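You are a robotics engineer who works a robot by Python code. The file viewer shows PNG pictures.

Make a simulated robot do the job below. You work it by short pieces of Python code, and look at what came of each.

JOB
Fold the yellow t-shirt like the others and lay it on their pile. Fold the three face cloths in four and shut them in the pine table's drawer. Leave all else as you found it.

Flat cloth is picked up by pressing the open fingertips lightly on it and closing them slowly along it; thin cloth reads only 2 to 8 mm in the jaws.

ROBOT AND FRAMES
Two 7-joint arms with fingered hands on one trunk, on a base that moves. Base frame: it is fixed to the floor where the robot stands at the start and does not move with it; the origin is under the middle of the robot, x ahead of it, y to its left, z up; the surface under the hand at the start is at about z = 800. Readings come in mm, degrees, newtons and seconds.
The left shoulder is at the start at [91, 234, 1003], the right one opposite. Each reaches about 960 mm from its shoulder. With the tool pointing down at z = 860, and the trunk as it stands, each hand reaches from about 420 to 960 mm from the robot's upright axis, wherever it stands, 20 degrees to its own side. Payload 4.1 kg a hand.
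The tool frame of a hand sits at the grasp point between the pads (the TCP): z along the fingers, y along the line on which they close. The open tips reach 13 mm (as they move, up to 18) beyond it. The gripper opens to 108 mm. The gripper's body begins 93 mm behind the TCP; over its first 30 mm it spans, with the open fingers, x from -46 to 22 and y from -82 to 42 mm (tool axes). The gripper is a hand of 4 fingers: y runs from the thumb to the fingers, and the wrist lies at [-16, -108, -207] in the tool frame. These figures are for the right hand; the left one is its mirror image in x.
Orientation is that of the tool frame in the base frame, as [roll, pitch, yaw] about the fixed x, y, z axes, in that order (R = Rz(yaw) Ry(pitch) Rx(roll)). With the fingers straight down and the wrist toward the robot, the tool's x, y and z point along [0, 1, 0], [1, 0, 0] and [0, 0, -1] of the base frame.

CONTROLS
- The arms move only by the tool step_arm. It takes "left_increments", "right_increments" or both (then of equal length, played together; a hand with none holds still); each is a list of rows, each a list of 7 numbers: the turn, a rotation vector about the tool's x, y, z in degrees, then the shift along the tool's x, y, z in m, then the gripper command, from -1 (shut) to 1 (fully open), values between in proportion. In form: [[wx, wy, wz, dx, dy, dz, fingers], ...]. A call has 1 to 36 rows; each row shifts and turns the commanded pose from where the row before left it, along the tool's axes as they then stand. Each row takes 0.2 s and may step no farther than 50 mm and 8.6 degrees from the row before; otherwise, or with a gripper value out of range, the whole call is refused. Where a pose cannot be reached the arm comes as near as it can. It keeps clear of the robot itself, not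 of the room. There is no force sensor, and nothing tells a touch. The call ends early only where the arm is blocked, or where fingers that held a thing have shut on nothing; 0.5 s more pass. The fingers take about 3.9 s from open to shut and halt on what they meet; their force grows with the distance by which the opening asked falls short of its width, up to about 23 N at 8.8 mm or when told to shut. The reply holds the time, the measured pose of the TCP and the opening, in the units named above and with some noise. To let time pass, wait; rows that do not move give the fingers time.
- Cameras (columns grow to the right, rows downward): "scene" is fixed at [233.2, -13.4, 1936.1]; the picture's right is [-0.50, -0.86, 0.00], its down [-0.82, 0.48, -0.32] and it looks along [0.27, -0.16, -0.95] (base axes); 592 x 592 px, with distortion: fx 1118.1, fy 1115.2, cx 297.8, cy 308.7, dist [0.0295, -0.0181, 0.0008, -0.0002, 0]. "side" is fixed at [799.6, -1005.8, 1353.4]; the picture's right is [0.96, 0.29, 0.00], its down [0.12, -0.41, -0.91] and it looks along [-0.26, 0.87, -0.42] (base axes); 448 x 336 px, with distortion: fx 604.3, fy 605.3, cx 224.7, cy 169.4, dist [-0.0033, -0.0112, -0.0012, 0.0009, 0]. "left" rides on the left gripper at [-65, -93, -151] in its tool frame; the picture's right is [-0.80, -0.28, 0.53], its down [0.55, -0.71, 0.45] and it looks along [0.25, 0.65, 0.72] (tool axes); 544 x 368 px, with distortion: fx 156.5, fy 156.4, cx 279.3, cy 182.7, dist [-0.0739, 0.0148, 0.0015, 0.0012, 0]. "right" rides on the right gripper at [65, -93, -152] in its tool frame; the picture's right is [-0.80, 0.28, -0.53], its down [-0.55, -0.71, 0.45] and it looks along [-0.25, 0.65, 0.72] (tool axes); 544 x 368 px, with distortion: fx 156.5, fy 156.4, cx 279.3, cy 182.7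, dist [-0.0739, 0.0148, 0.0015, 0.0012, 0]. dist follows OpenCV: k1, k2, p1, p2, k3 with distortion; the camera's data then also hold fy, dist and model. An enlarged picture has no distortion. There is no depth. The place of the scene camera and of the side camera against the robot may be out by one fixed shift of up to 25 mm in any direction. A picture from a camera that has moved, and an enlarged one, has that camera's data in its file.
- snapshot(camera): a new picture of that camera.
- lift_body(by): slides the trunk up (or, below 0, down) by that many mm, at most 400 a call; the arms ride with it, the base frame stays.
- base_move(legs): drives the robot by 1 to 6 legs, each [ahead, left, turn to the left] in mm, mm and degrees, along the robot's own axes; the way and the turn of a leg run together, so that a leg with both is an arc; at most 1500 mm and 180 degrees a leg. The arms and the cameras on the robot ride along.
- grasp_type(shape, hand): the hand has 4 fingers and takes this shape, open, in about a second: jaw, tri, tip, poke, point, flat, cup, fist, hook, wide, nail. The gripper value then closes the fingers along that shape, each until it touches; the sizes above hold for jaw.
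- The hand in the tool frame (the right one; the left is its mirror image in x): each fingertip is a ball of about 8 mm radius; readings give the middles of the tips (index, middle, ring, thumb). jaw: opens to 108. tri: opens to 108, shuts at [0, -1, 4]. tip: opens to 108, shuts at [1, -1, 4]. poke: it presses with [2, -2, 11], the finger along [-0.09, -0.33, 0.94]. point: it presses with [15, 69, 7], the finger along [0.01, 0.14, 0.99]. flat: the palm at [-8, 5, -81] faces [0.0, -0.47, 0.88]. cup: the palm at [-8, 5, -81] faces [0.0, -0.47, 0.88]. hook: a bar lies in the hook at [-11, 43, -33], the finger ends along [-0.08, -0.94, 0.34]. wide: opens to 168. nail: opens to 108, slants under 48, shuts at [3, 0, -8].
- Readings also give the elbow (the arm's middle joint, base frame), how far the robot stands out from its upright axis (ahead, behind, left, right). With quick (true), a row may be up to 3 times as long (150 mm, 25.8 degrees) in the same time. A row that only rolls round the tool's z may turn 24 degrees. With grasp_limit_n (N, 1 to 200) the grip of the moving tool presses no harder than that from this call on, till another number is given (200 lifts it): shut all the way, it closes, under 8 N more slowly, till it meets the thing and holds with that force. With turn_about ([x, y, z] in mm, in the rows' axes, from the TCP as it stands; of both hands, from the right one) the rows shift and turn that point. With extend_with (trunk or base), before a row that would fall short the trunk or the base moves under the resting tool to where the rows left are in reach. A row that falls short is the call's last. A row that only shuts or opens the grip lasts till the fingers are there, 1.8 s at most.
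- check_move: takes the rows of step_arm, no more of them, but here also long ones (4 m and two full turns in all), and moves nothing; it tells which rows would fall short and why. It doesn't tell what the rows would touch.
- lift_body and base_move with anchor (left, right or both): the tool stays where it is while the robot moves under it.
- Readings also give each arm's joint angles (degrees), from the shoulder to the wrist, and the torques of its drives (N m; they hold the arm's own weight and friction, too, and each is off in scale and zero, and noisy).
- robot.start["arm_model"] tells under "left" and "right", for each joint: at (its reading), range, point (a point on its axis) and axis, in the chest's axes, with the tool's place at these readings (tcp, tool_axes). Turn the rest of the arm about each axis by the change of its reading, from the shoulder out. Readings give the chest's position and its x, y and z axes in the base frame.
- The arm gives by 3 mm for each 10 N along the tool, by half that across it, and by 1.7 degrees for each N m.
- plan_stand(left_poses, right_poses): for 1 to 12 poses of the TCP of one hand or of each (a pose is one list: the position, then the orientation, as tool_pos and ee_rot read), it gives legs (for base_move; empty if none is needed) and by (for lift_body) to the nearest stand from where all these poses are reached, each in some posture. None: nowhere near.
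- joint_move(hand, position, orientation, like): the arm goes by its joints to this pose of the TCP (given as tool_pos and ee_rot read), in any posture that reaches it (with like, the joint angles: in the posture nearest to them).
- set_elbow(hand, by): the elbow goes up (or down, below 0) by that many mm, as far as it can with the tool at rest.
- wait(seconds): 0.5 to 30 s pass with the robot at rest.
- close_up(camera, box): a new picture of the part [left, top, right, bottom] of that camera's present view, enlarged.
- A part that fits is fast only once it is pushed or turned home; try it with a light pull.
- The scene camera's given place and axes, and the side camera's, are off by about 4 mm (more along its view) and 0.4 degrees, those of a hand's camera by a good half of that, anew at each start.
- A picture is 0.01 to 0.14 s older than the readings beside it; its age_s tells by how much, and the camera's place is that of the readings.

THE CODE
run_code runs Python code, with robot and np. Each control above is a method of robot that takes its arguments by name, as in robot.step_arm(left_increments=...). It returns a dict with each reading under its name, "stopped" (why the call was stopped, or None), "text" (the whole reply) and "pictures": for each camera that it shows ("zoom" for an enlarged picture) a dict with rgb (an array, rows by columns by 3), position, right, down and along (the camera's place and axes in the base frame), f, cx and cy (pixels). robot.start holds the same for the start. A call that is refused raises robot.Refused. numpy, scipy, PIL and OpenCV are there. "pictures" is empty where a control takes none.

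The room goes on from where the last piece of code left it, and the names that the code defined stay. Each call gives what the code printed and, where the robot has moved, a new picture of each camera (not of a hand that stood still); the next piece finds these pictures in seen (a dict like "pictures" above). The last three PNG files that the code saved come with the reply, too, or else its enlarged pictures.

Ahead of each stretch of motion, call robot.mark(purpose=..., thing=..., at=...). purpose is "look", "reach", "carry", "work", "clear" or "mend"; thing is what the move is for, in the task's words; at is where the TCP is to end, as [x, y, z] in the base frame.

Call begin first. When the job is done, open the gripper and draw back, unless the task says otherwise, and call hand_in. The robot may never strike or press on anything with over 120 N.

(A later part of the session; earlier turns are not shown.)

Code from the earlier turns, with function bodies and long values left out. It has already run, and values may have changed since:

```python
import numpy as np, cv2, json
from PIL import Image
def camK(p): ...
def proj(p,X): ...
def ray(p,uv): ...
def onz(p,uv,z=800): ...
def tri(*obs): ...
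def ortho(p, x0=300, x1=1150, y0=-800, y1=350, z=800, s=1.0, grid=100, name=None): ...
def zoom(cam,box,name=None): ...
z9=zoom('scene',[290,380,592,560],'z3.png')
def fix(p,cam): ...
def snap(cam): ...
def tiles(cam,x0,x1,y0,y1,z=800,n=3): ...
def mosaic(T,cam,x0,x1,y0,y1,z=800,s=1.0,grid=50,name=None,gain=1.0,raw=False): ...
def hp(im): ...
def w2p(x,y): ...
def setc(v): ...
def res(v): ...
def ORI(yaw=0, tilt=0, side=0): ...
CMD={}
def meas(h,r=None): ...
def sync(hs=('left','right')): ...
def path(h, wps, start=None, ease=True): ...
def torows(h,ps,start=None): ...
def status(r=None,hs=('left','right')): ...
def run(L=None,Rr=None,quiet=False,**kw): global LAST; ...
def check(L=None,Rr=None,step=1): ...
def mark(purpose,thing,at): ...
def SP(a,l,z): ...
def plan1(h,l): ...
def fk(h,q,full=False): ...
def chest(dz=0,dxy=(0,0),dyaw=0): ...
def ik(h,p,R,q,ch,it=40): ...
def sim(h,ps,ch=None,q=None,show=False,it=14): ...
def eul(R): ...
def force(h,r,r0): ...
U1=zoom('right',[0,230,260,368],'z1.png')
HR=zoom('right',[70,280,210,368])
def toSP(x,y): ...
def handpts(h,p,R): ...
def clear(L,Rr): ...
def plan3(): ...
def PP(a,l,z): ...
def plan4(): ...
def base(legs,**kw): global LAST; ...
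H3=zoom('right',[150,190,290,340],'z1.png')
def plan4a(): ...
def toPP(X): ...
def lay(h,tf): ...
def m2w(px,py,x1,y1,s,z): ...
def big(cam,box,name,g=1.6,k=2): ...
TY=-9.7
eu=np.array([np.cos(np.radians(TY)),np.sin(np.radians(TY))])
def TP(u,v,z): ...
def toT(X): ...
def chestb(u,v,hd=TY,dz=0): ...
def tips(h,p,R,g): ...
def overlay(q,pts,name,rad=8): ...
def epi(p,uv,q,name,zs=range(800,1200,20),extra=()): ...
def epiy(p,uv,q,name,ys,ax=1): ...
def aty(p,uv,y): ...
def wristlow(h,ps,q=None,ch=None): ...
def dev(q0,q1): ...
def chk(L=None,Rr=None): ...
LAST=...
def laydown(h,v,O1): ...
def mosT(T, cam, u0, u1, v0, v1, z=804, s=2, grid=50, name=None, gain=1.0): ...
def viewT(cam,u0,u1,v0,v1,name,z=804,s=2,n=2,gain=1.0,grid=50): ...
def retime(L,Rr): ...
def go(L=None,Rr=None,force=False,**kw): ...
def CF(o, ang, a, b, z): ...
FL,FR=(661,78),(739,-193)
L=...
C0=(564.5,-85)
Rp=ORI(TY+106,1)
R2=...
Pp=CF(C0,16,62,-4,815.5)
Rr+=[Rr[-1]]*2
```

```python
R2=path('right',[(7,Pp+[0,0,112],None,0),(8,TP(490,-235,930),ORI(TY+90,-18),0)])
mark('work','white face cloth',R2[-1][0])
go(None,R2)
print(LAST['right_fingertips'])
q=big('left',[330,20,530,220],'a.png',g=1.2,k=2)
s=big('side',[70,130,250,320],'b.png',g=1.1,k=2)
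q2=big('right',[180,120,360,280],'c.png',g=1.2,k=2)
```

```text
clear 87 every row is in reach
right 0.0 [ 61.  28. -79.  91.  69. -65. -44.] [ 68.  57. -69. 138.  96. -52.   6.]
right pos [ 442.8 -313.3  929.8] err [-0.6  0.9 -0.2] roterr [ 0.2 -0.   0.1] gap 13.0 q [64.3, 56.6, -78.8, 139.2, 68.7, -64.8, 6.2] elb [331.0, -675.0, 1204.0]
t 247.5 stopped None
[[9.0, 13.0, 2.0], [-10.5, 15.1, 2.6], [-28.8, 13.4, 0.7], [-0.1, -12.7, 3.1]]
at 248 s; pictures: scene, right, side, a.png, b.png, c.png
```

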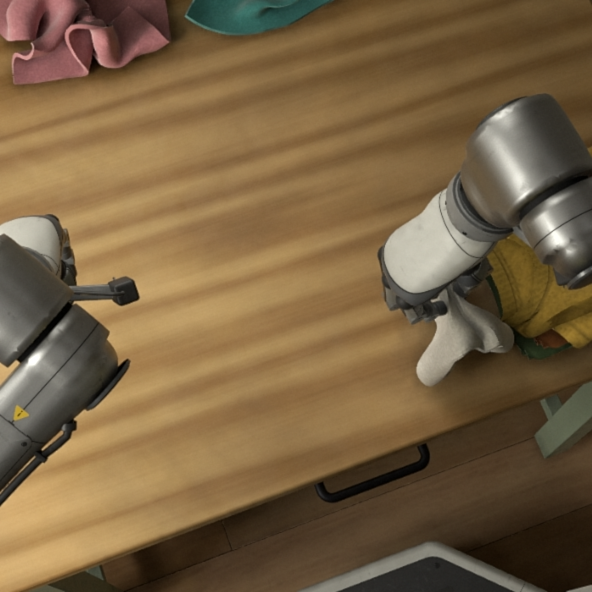

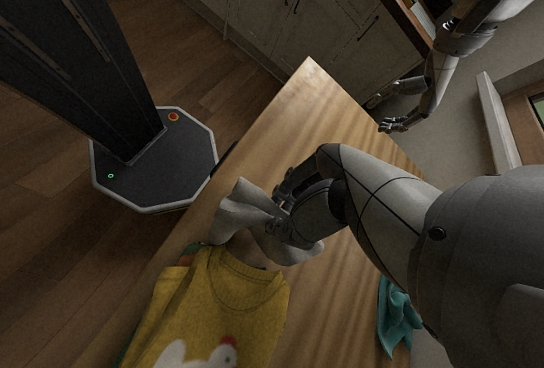

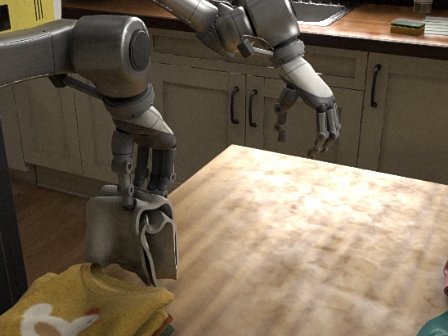

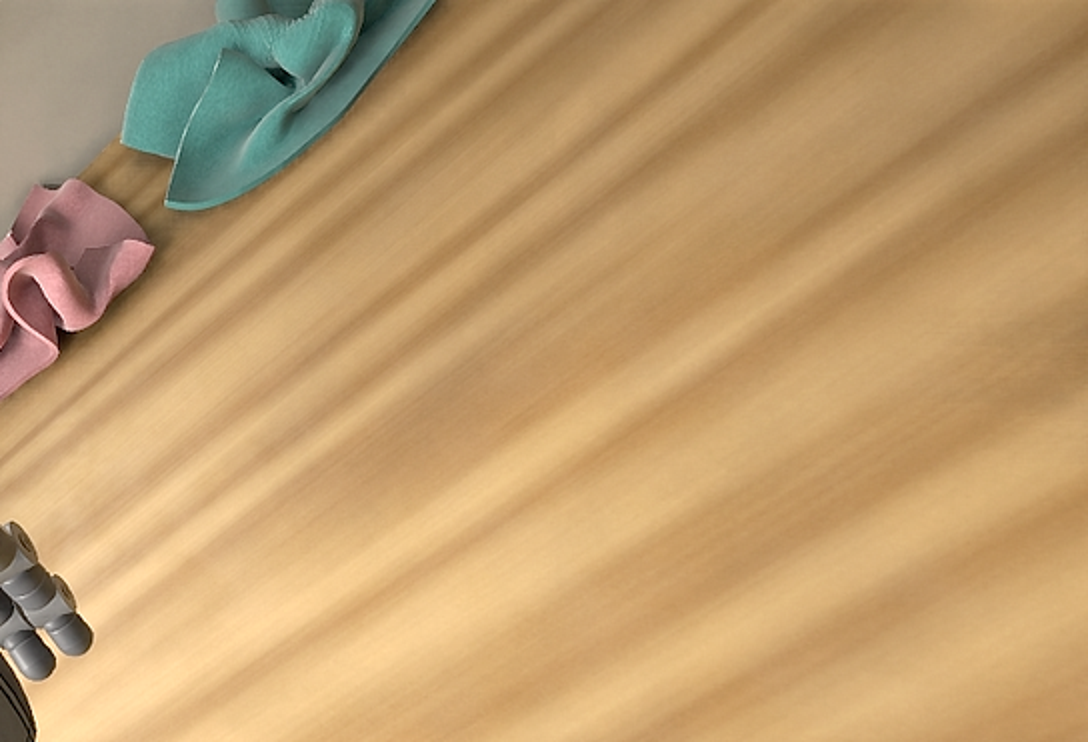

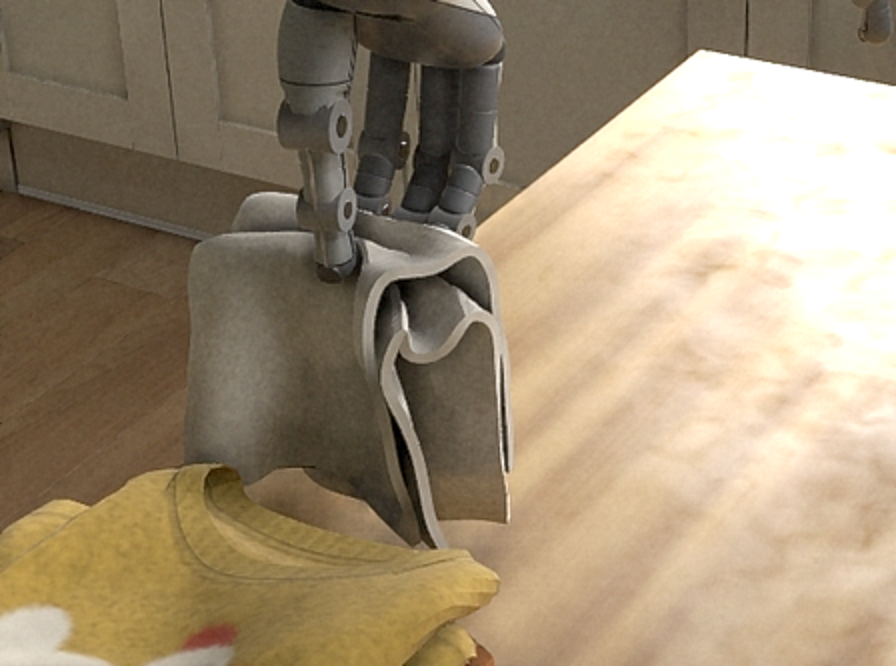

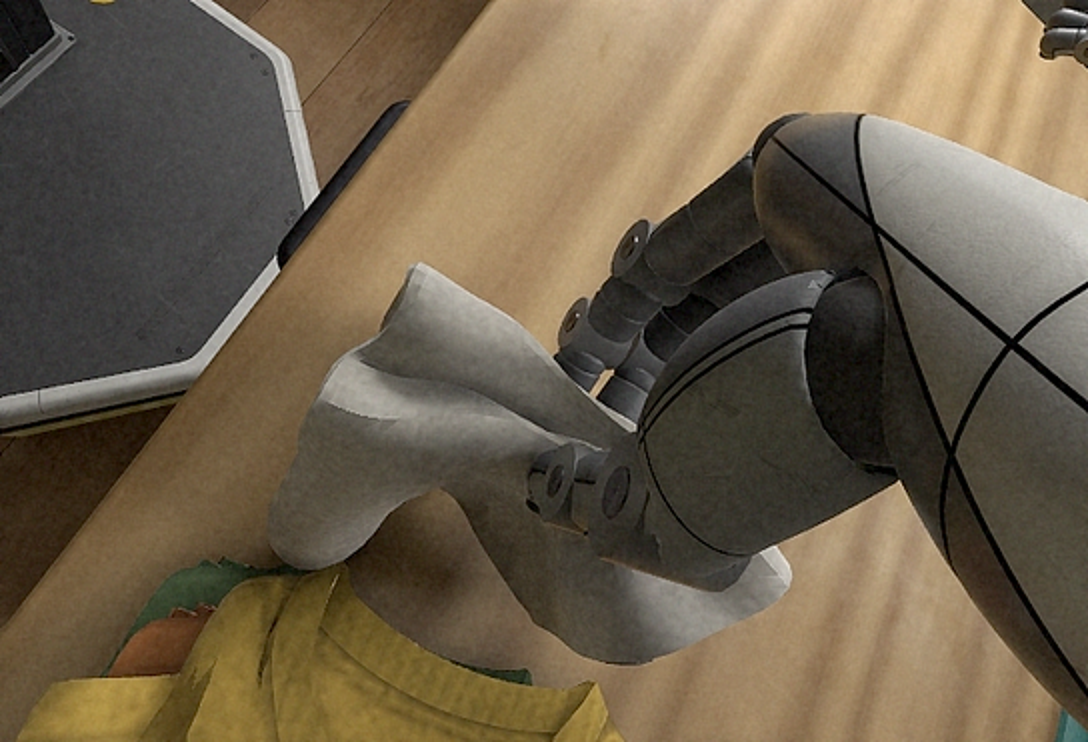

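```python
R2=path('right',[(3,TP(490,-225,902),ORI(TY+90,-34),0),(4,TP(490,-195,868),ORI(TY+90,-38),0)])
mark('carry','white face cloth',TP(490,-160,838))
go(None,R2)
s=big('side',[100,170,250,320],'b.png',g=1.1,k=2)
q2=big('right',[180,120,360,280],'c.png',g=1.2,k=2)
q=big('left',[430,40,544,200],'a.png',g=1.2,k=2)
```

```text
clear 135 every row is in reach
right 0.0 [ 66.  36. -89. 126.  66. -81.   8.] [ 69.  54. -80. 138.  69. -68.  16.]
right pos [ 450.4 -273.9  867.6] err [ 0.3  0.9 -0.4] roterr [-0.1 -0.2 -0.3] gap 6.4 q [68.9, 35.9, -89.1, 126.6, 65.4, -81.6, 16.7] elb [413.0, -567.0, 1166.0]
t 250.5 stopped None
at 251 s; pictures: scene, right, side, b.png, c.png, a.png
```

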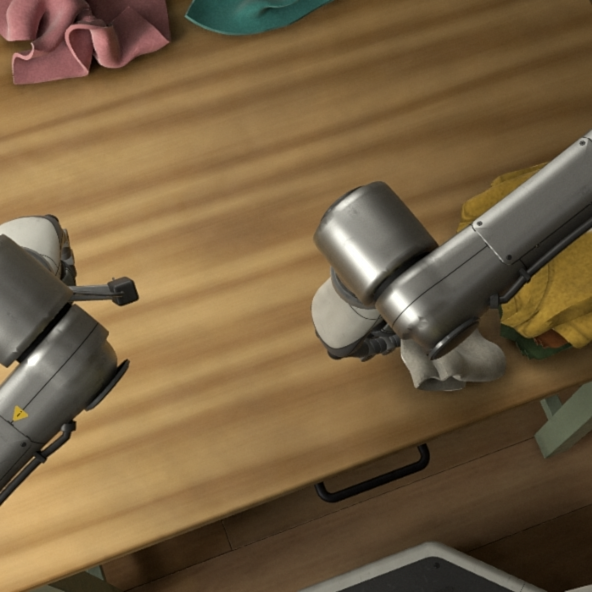

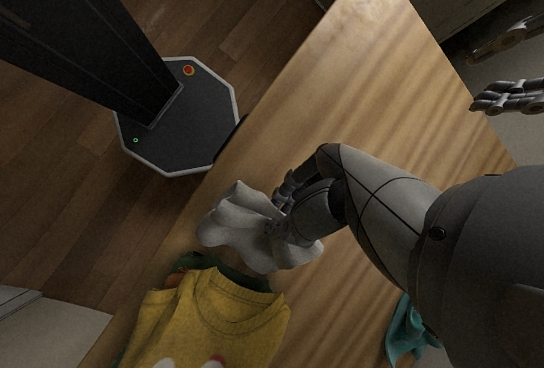

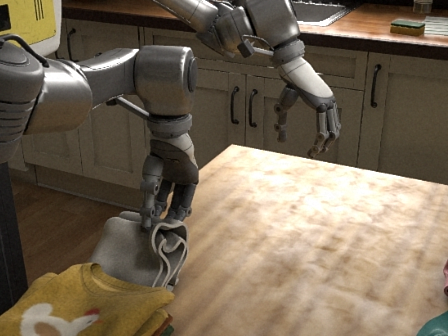

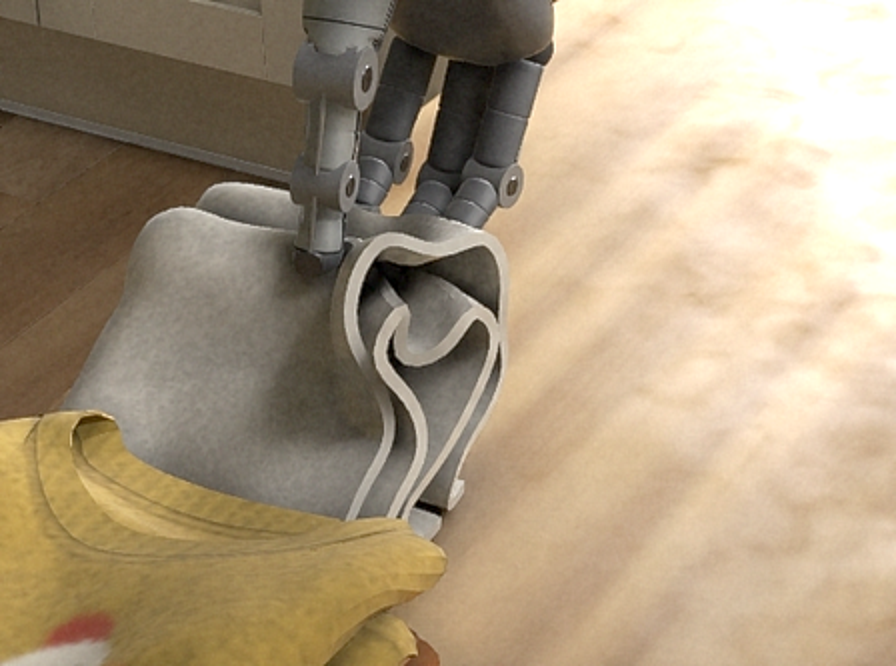

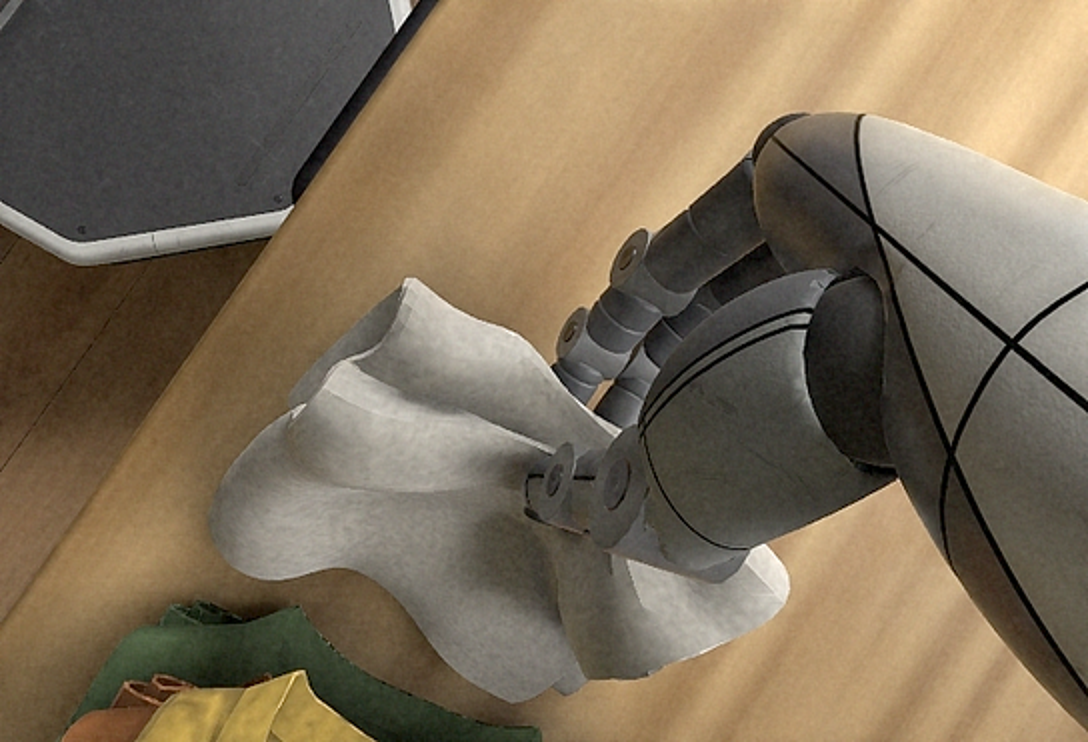

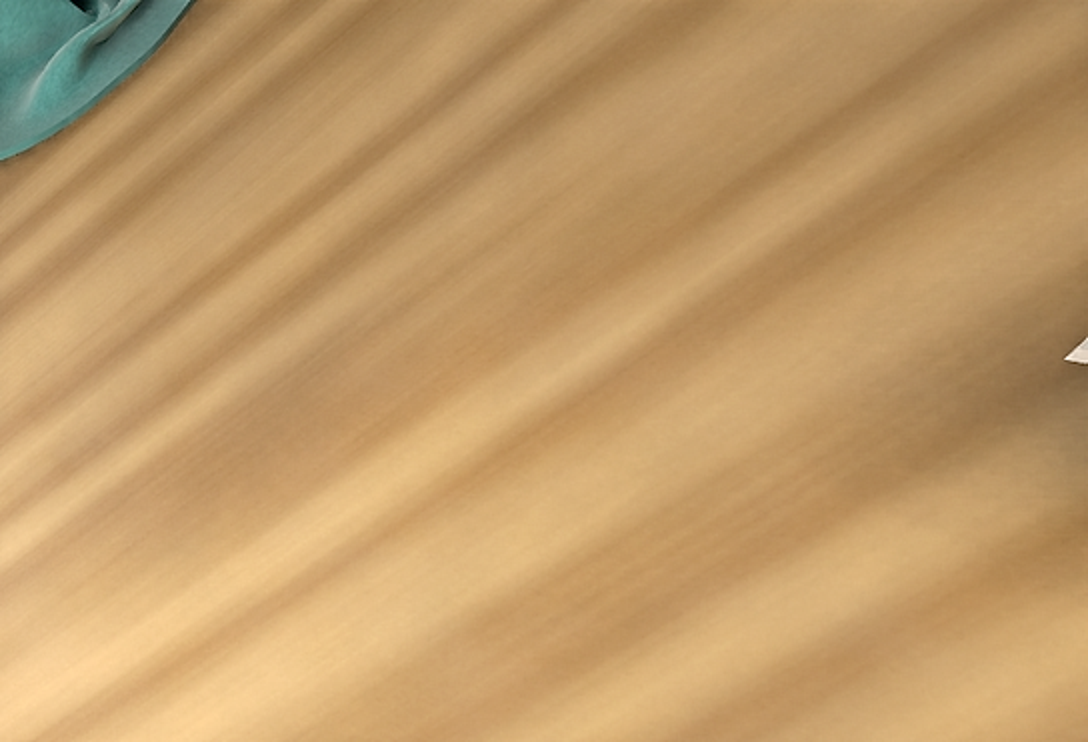

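```python
R2=path('right',[(3,TP(490,-165,852),ORI(TY+90,-38),0),(3,TP(490,-145,840),ORI(TY+90,-38),0)])
go(None,R2)
print(LAST['right_fingertips'])
s=big('side',[100,170,250,320],'b.png',g=1.1,k=2)
q2=big('right',[180,120,360,280],'c.png',g=1.2,k=2)
q=big('left',[450,40,544,200],'a.png',g=1.2,k=2)
```

```text
clear 86 every row is in reach
right 0.0 [ 68.  28. -90. 119.  64. -81.  16.] [ 69.  35. -89. 125.  66. -81.  17.]
right pos [ 458.8 -224.6  839.5] err [ 0.2  0.9 -0.5] roterr [-0.1 -0.2 -0.2] gap 6.0 q [68.1, 27.4, -90.3, 119.0, 63.8, -81.3, 17.7] elb [428.0, -519.0, 1141.0]
t 252.4 stopped None
[[7.8, 11.4, 4.3], [-9.8, 11.9, 3.4], [-27.6, 9.7, 0.4], [0.4, -13.4, 4.2]]
at 252 s; pictures: scene, right, side, b.png, c.png, a.png
```

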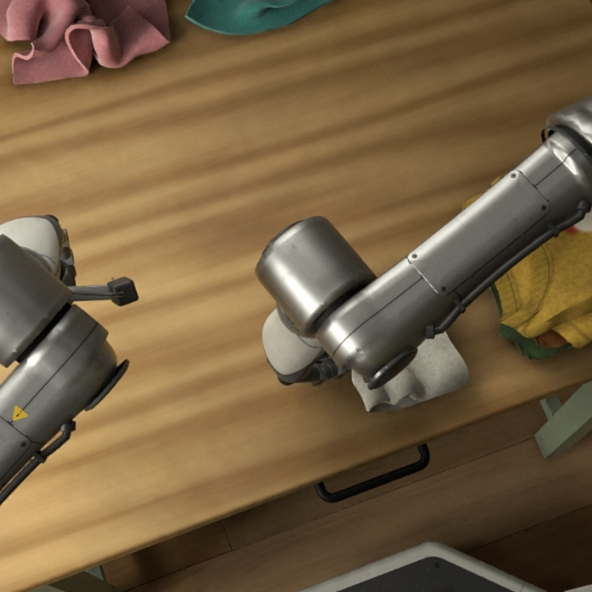

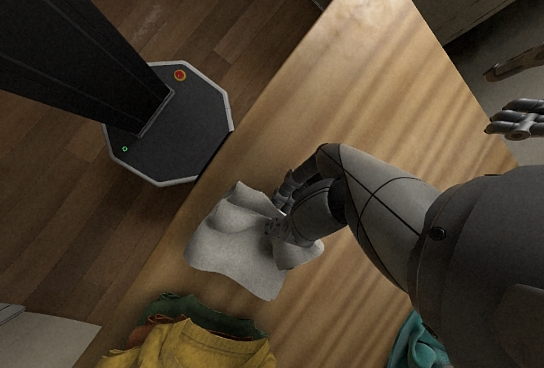

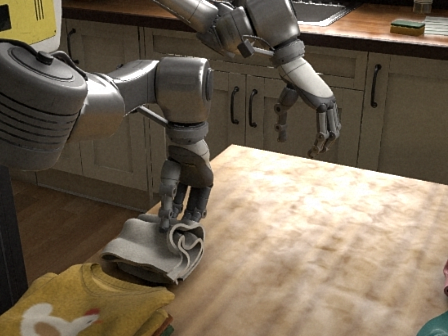

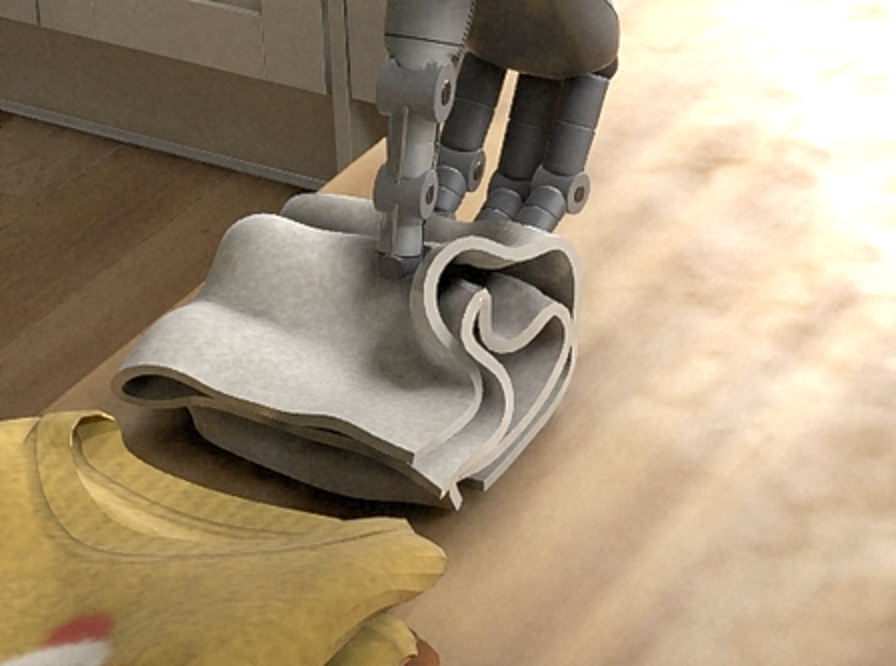

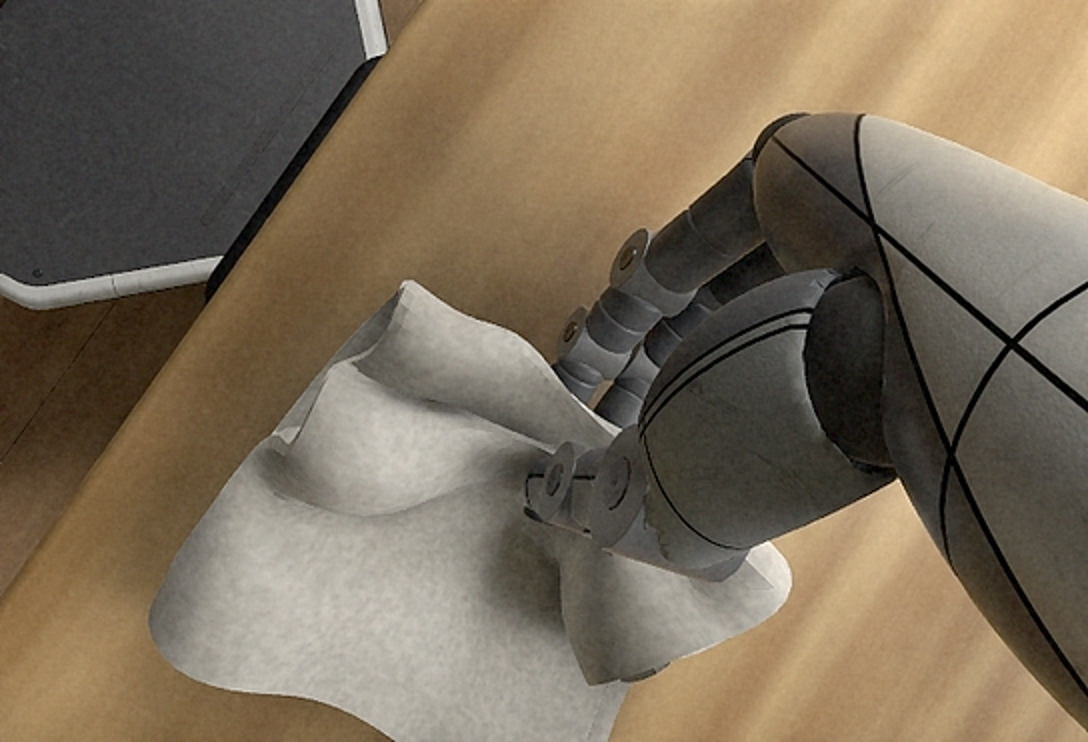

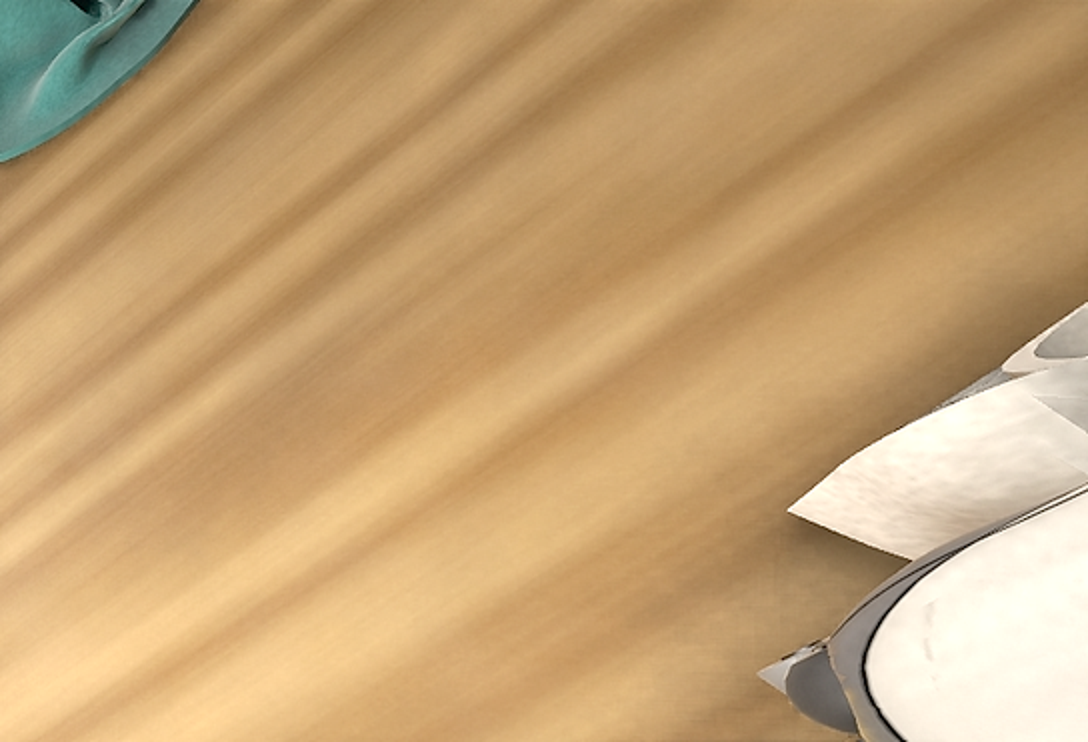

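```python
R2=path('right',[(4,TP(490,-132,845),ORI(TY+90,-33),28),(3,TP(492,-105,875),ORI(TY+88,-25),40),(5,TP(560,-95,945),ORI(TY+65,-8),50)])
mark('clear','white face cloth',R2[-1][0])
go(None,R2)
s=big('side',[100,190,250,320],'b.png',g=1.1,k=2)
q2=big('right',[120,170,320,340],'c.png',g=1.2,k=2)
T=viewT('scene',370,620,-320,-50,'a.png',s=3,n=1,z=815)
```

```text
clear 74 every row is in reach
right 0.0 [ 63.  28. -90. 119.  54. -81.  16.] [ 68.  38. -72. 125.  64. -68.  34.]
right pos [ 536.1 -187.   944.9] err [ 0.1  1.  -0.1] roterr [-0.1 -0.1 -0.1] gap 50.2 q [62.7, 37.7, -72.7, 125.4, 53.6, -68.5, 34.9] elb [393.0, -585.0, 1143.0]
t 255.4 stopped None
at 255 s; pictures: scene, right, side, b.png, c.png, a.png
```

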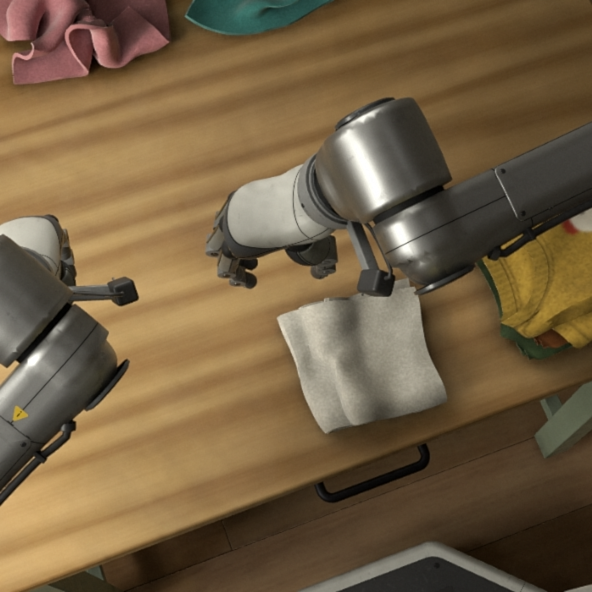

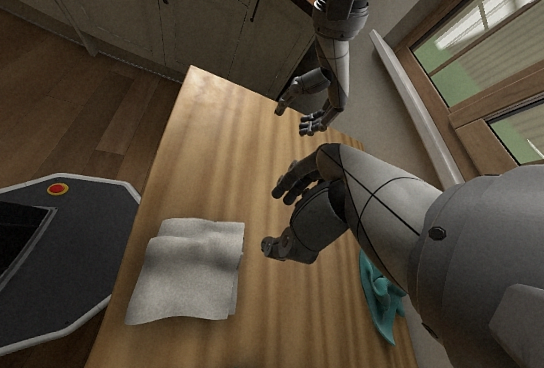

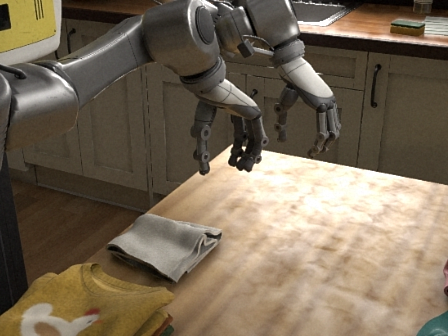

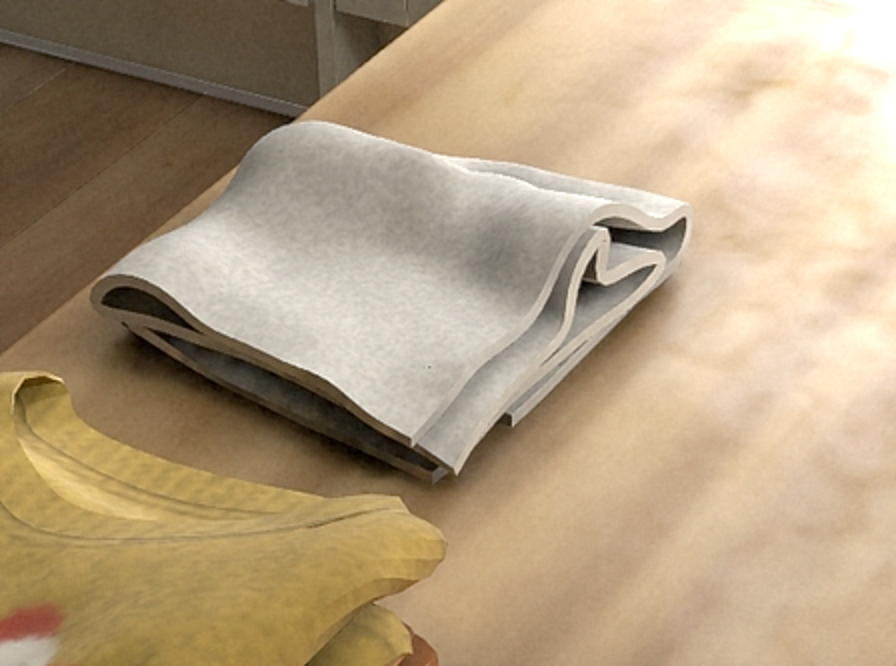

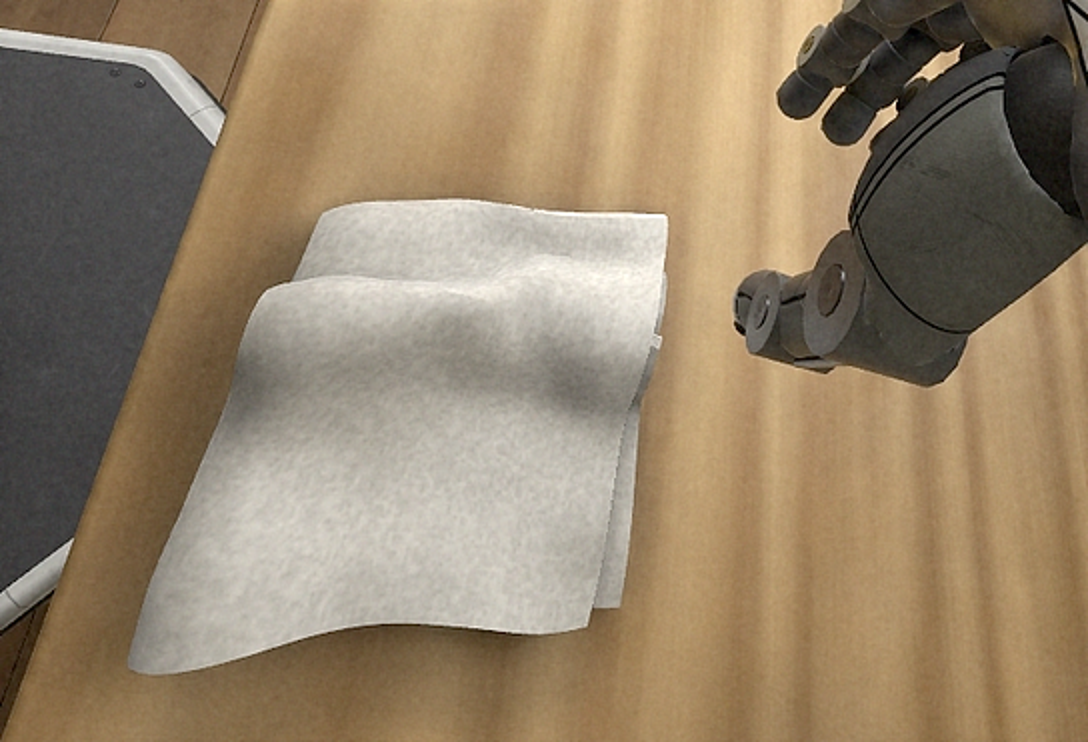

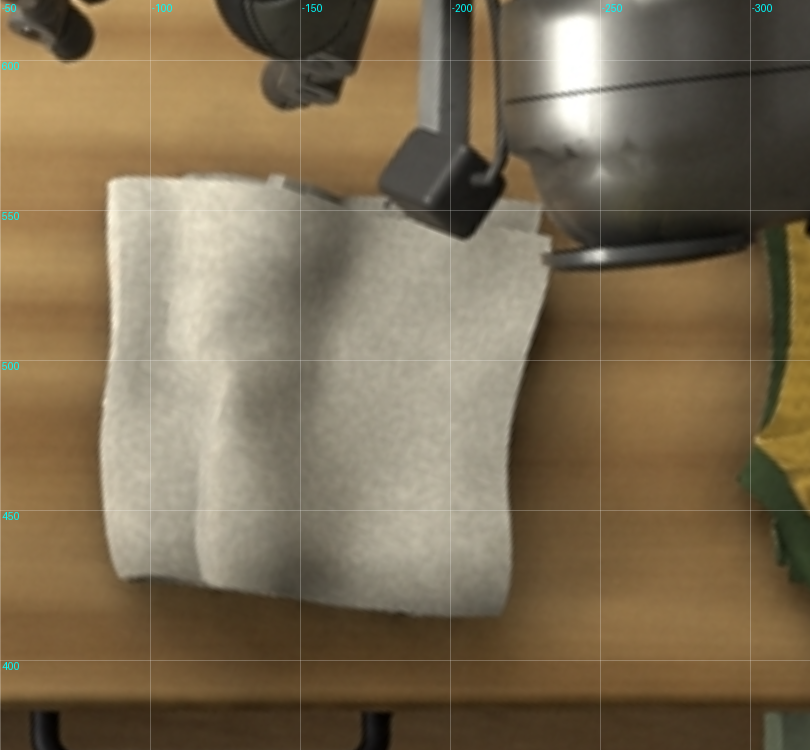

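```python
for nm in ['z9','U1','H3','HR']:
    v=globals().get(nm); print(nm,type(v), None if v is None else (v['rgb'].shape,toT(v['position'])))
def sv(p,name,g=1.8,k=2):
    im=np.clip((p['rgb']/255.)**0.7*255*g,0,255).astype(np.uint8)
    Image.fromarray(im).resize((im.shape[1]*k,im.shape[0]*k),Image.BICUBIC).save(name)
sv(U1,'a.png',1.3);sv(H3,'b.png',1.3);sv(HR,'c.png',1.3)
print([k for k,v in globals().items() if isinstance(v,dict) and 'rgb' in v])
print(list(robot.start['pictures'].keys()), LAST['stands out'], LAST['chest position'])
```

```text
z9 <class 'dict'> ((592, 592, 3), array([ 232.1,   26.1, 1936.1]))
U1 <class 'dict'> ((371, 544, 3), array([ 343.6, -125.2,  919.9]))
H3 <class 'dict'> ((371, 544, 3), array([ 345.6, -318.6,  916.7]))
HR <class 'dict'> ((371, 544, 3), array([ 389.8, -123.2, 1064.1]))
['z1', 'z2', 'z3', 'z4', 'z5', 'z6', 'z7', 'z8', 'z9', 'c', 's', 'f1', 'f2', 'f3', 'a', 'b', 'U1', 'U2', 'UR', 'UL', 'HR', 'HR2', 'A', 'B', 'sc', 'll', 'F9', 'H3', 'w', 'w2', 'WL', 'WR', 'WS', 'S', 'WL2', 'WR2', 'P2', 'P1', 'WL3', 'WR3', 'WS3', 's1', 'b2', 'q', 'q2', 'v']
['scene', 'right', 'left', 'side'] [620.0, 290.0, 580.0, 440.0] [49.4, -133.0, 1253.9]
at 255 s; pictures: a.png, b.png, c.png
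```

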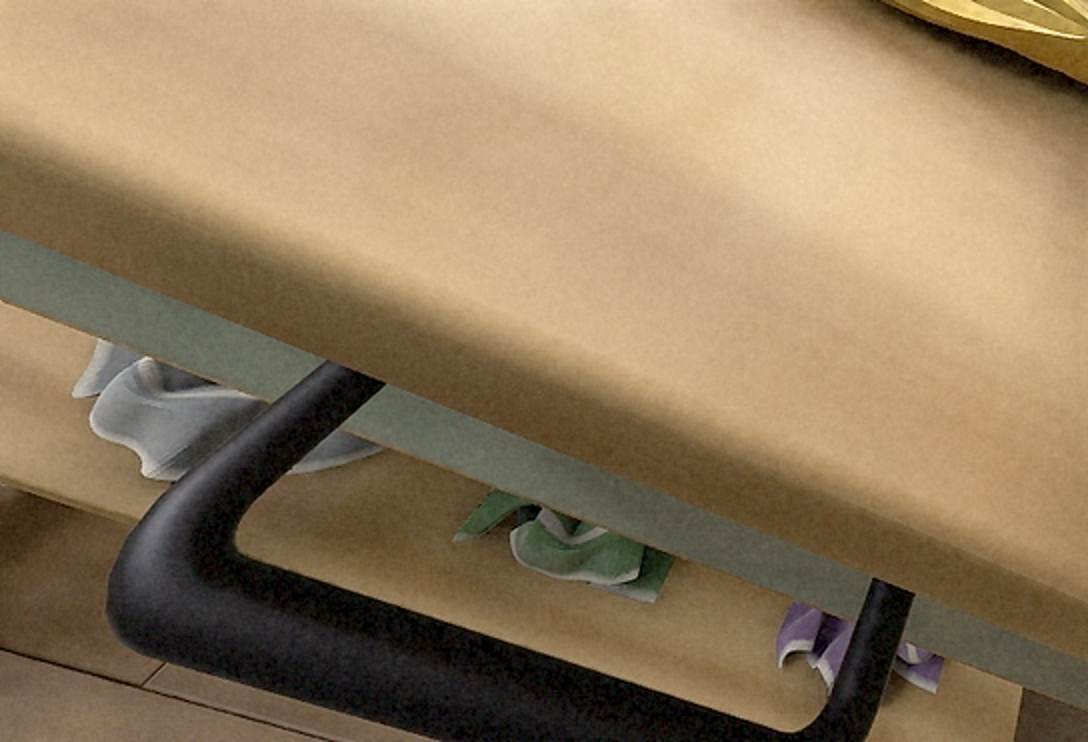

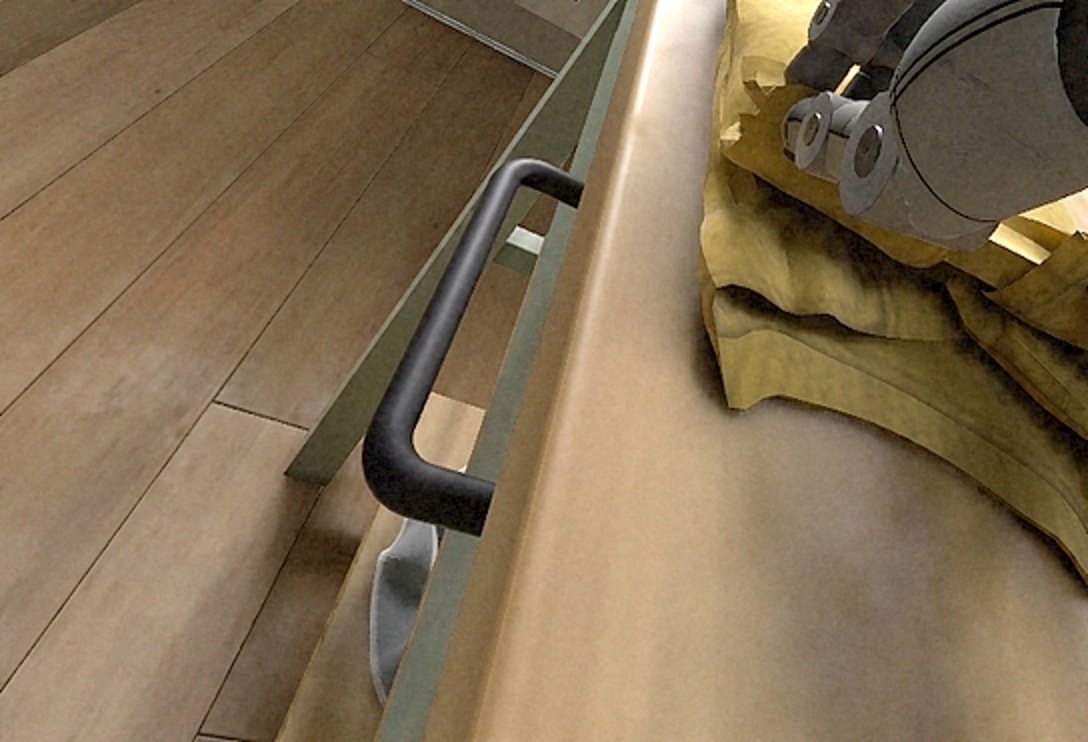

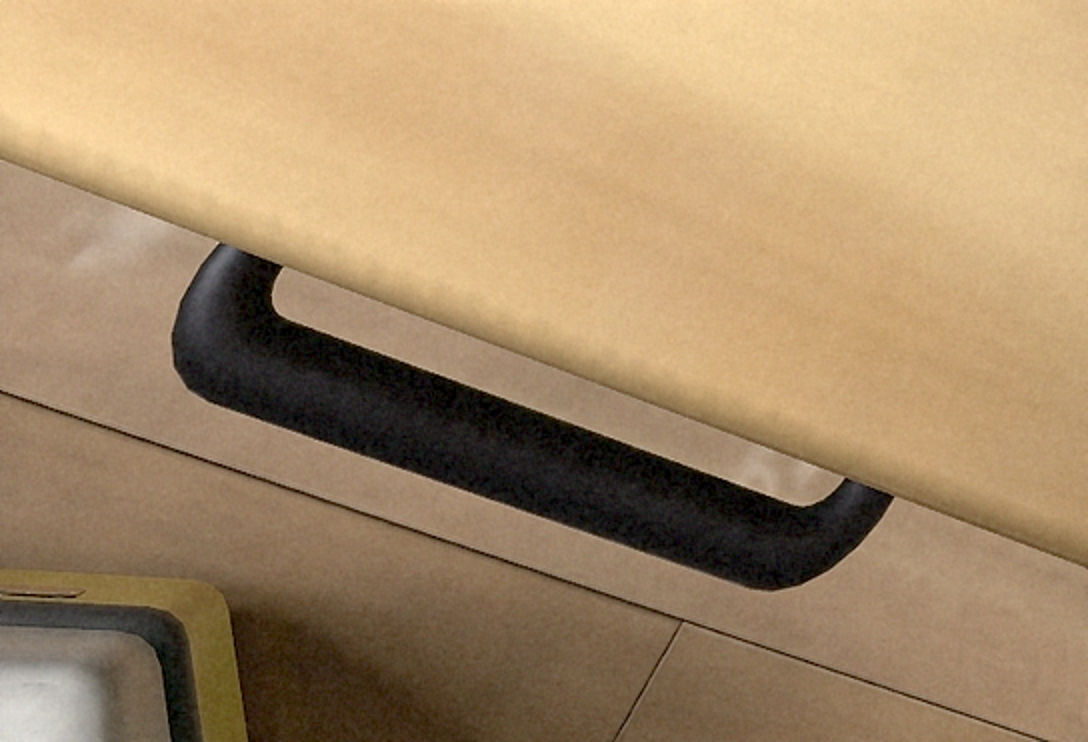

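```python
def uzline(obs):
    A=np.zeros((2,2));b=np.zeros(2);L=[]
    for p,uv in obs:
        c,D=ray(p,uv);D=D[0];c2=np.array([c[:2]@eu,c[2]]);d=np.array([D[:2]@eu,D[2]]);d/=np.linalg.norm(d)
        M=np.eye(2)-np.outer(d,d);A+=M;b+=M@c2;L.append((M,c2,d))
    X=np.linalg.solve(A,b);return np.round(X,1),[round(float(np.linalg.norm(M@(X-c))),1) for M,c,d in L],[np.round(d,2) for M,c,d in L]
h2=lambda x,y:((x+.5)/2-.5,(y+.5)/2-.5)
for fx in (lambda p:p, lambda p:fix(p,'right')):
    print('bar',uzline([(fx(U1),h2(400,659)),(fx(HR),h2(500,445)),(fx(H3),h2(450,295))]))
    for nm,uv in (('drawer bottom',(500,485)),('top lower edge',(500,425))):
        c,D=ray(fx(U1),h2(*uv));D=D[0];print(nm,[toT(c+D*(uu-c[:2]@eu)/(D[:2]@eu)) for uu in (385,400,410,420)])
sv(z9,'a.png',1.2)
sv(robot.start['pictures']['right'],'b.png',1.2);sv(robot.start['pictures']['left'],'c.png',1.2)
```

```text
bar (array([375.6, 719.9]), [0.2, 0.0, 0.2], [array([ 0.16, -0.99]), array([-0.04, -1.  ]), array([ 0.15, -0.99])])
drawer bottom [array([ 385. , -110.9,  765.3]), array([ 400. , -105.7,  709.3]), array([ 410. , -102.2,  671.9]), array([420. , -98.8, 634.6])]
top lower edge [array([ 385. , -107.3,  784.5]), array([ 400. , -100.8,  735.4]), array([410. , -96.5, 702.7]), array([420. , -92.2, 670. ])]
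bar (array([375.6, 720.7]), [0.3, 0.0, 0.4], [array([ 0.16, -0.99]), array([-0.04, -1.  ]), array([ 0.15, -0.99])])
drawer bottom [array([ 385. , -111.1,  765.7]), array([ 400. , -105.9,  709.5]), array([ 410. , -102.4,  672. ]), array([420. , -99. , 634.6])]
top lower edge [array([ 385. , -107.5,  785. ]), array([ 400. , -101. ,  735.8]), array([410. , -96.7, 703. ]), array([420. , -92.4, 670.2])]
at 255 s; pictures: a.png, b.png, c.png
```

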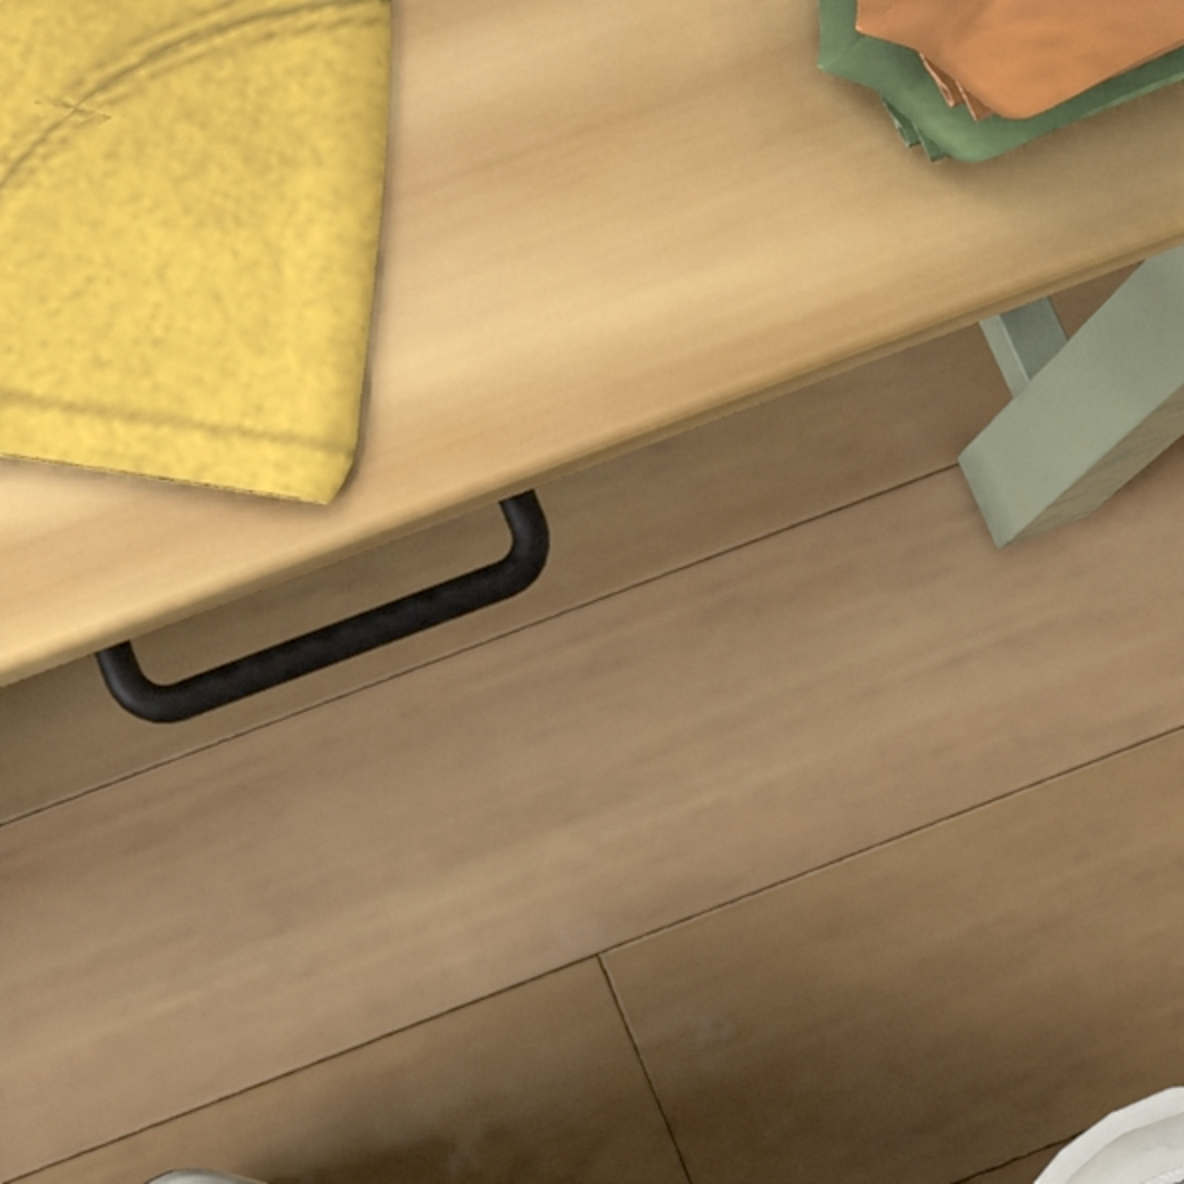

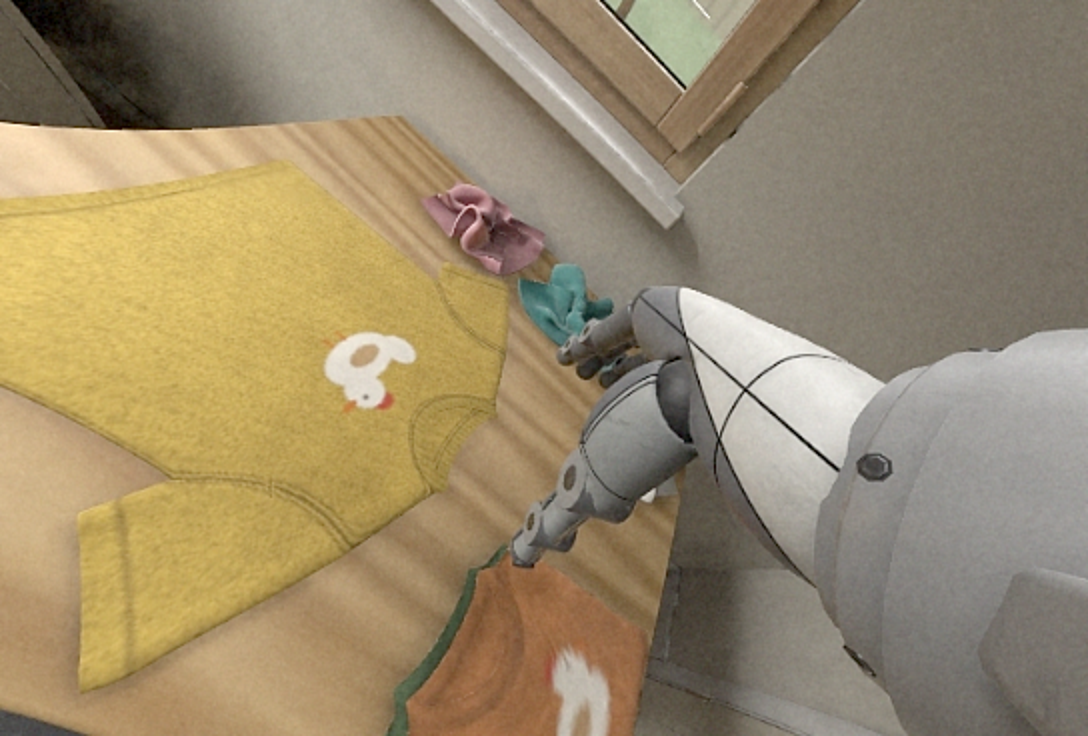

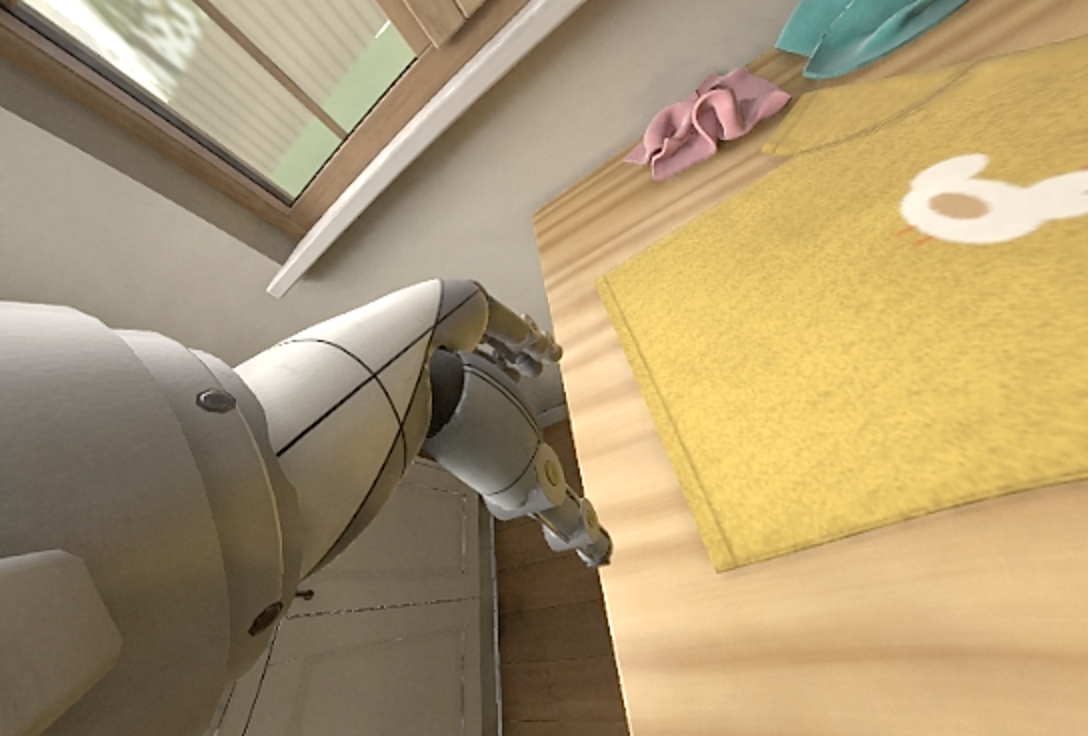

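```python
pl=fix(snap('left'),'left')
print(proj(pl,TP(984,1,815)),proj(pl,TP(981,-218,815)))
A1=big('left',[222,72,312,134],'a.png',g=1.4,k=2)
A2=big('left',[285,8,385,76],'b.png',g=1.5,k=2)
A3=big('scene',[0,0,340,110],'c.png',g=1.4,k=2)
```

```text
[[268.37566129  92.51447197]] [[329.74762157  37.52747118]]
at 255 s; pictures: a.png, b.png, c.png
```

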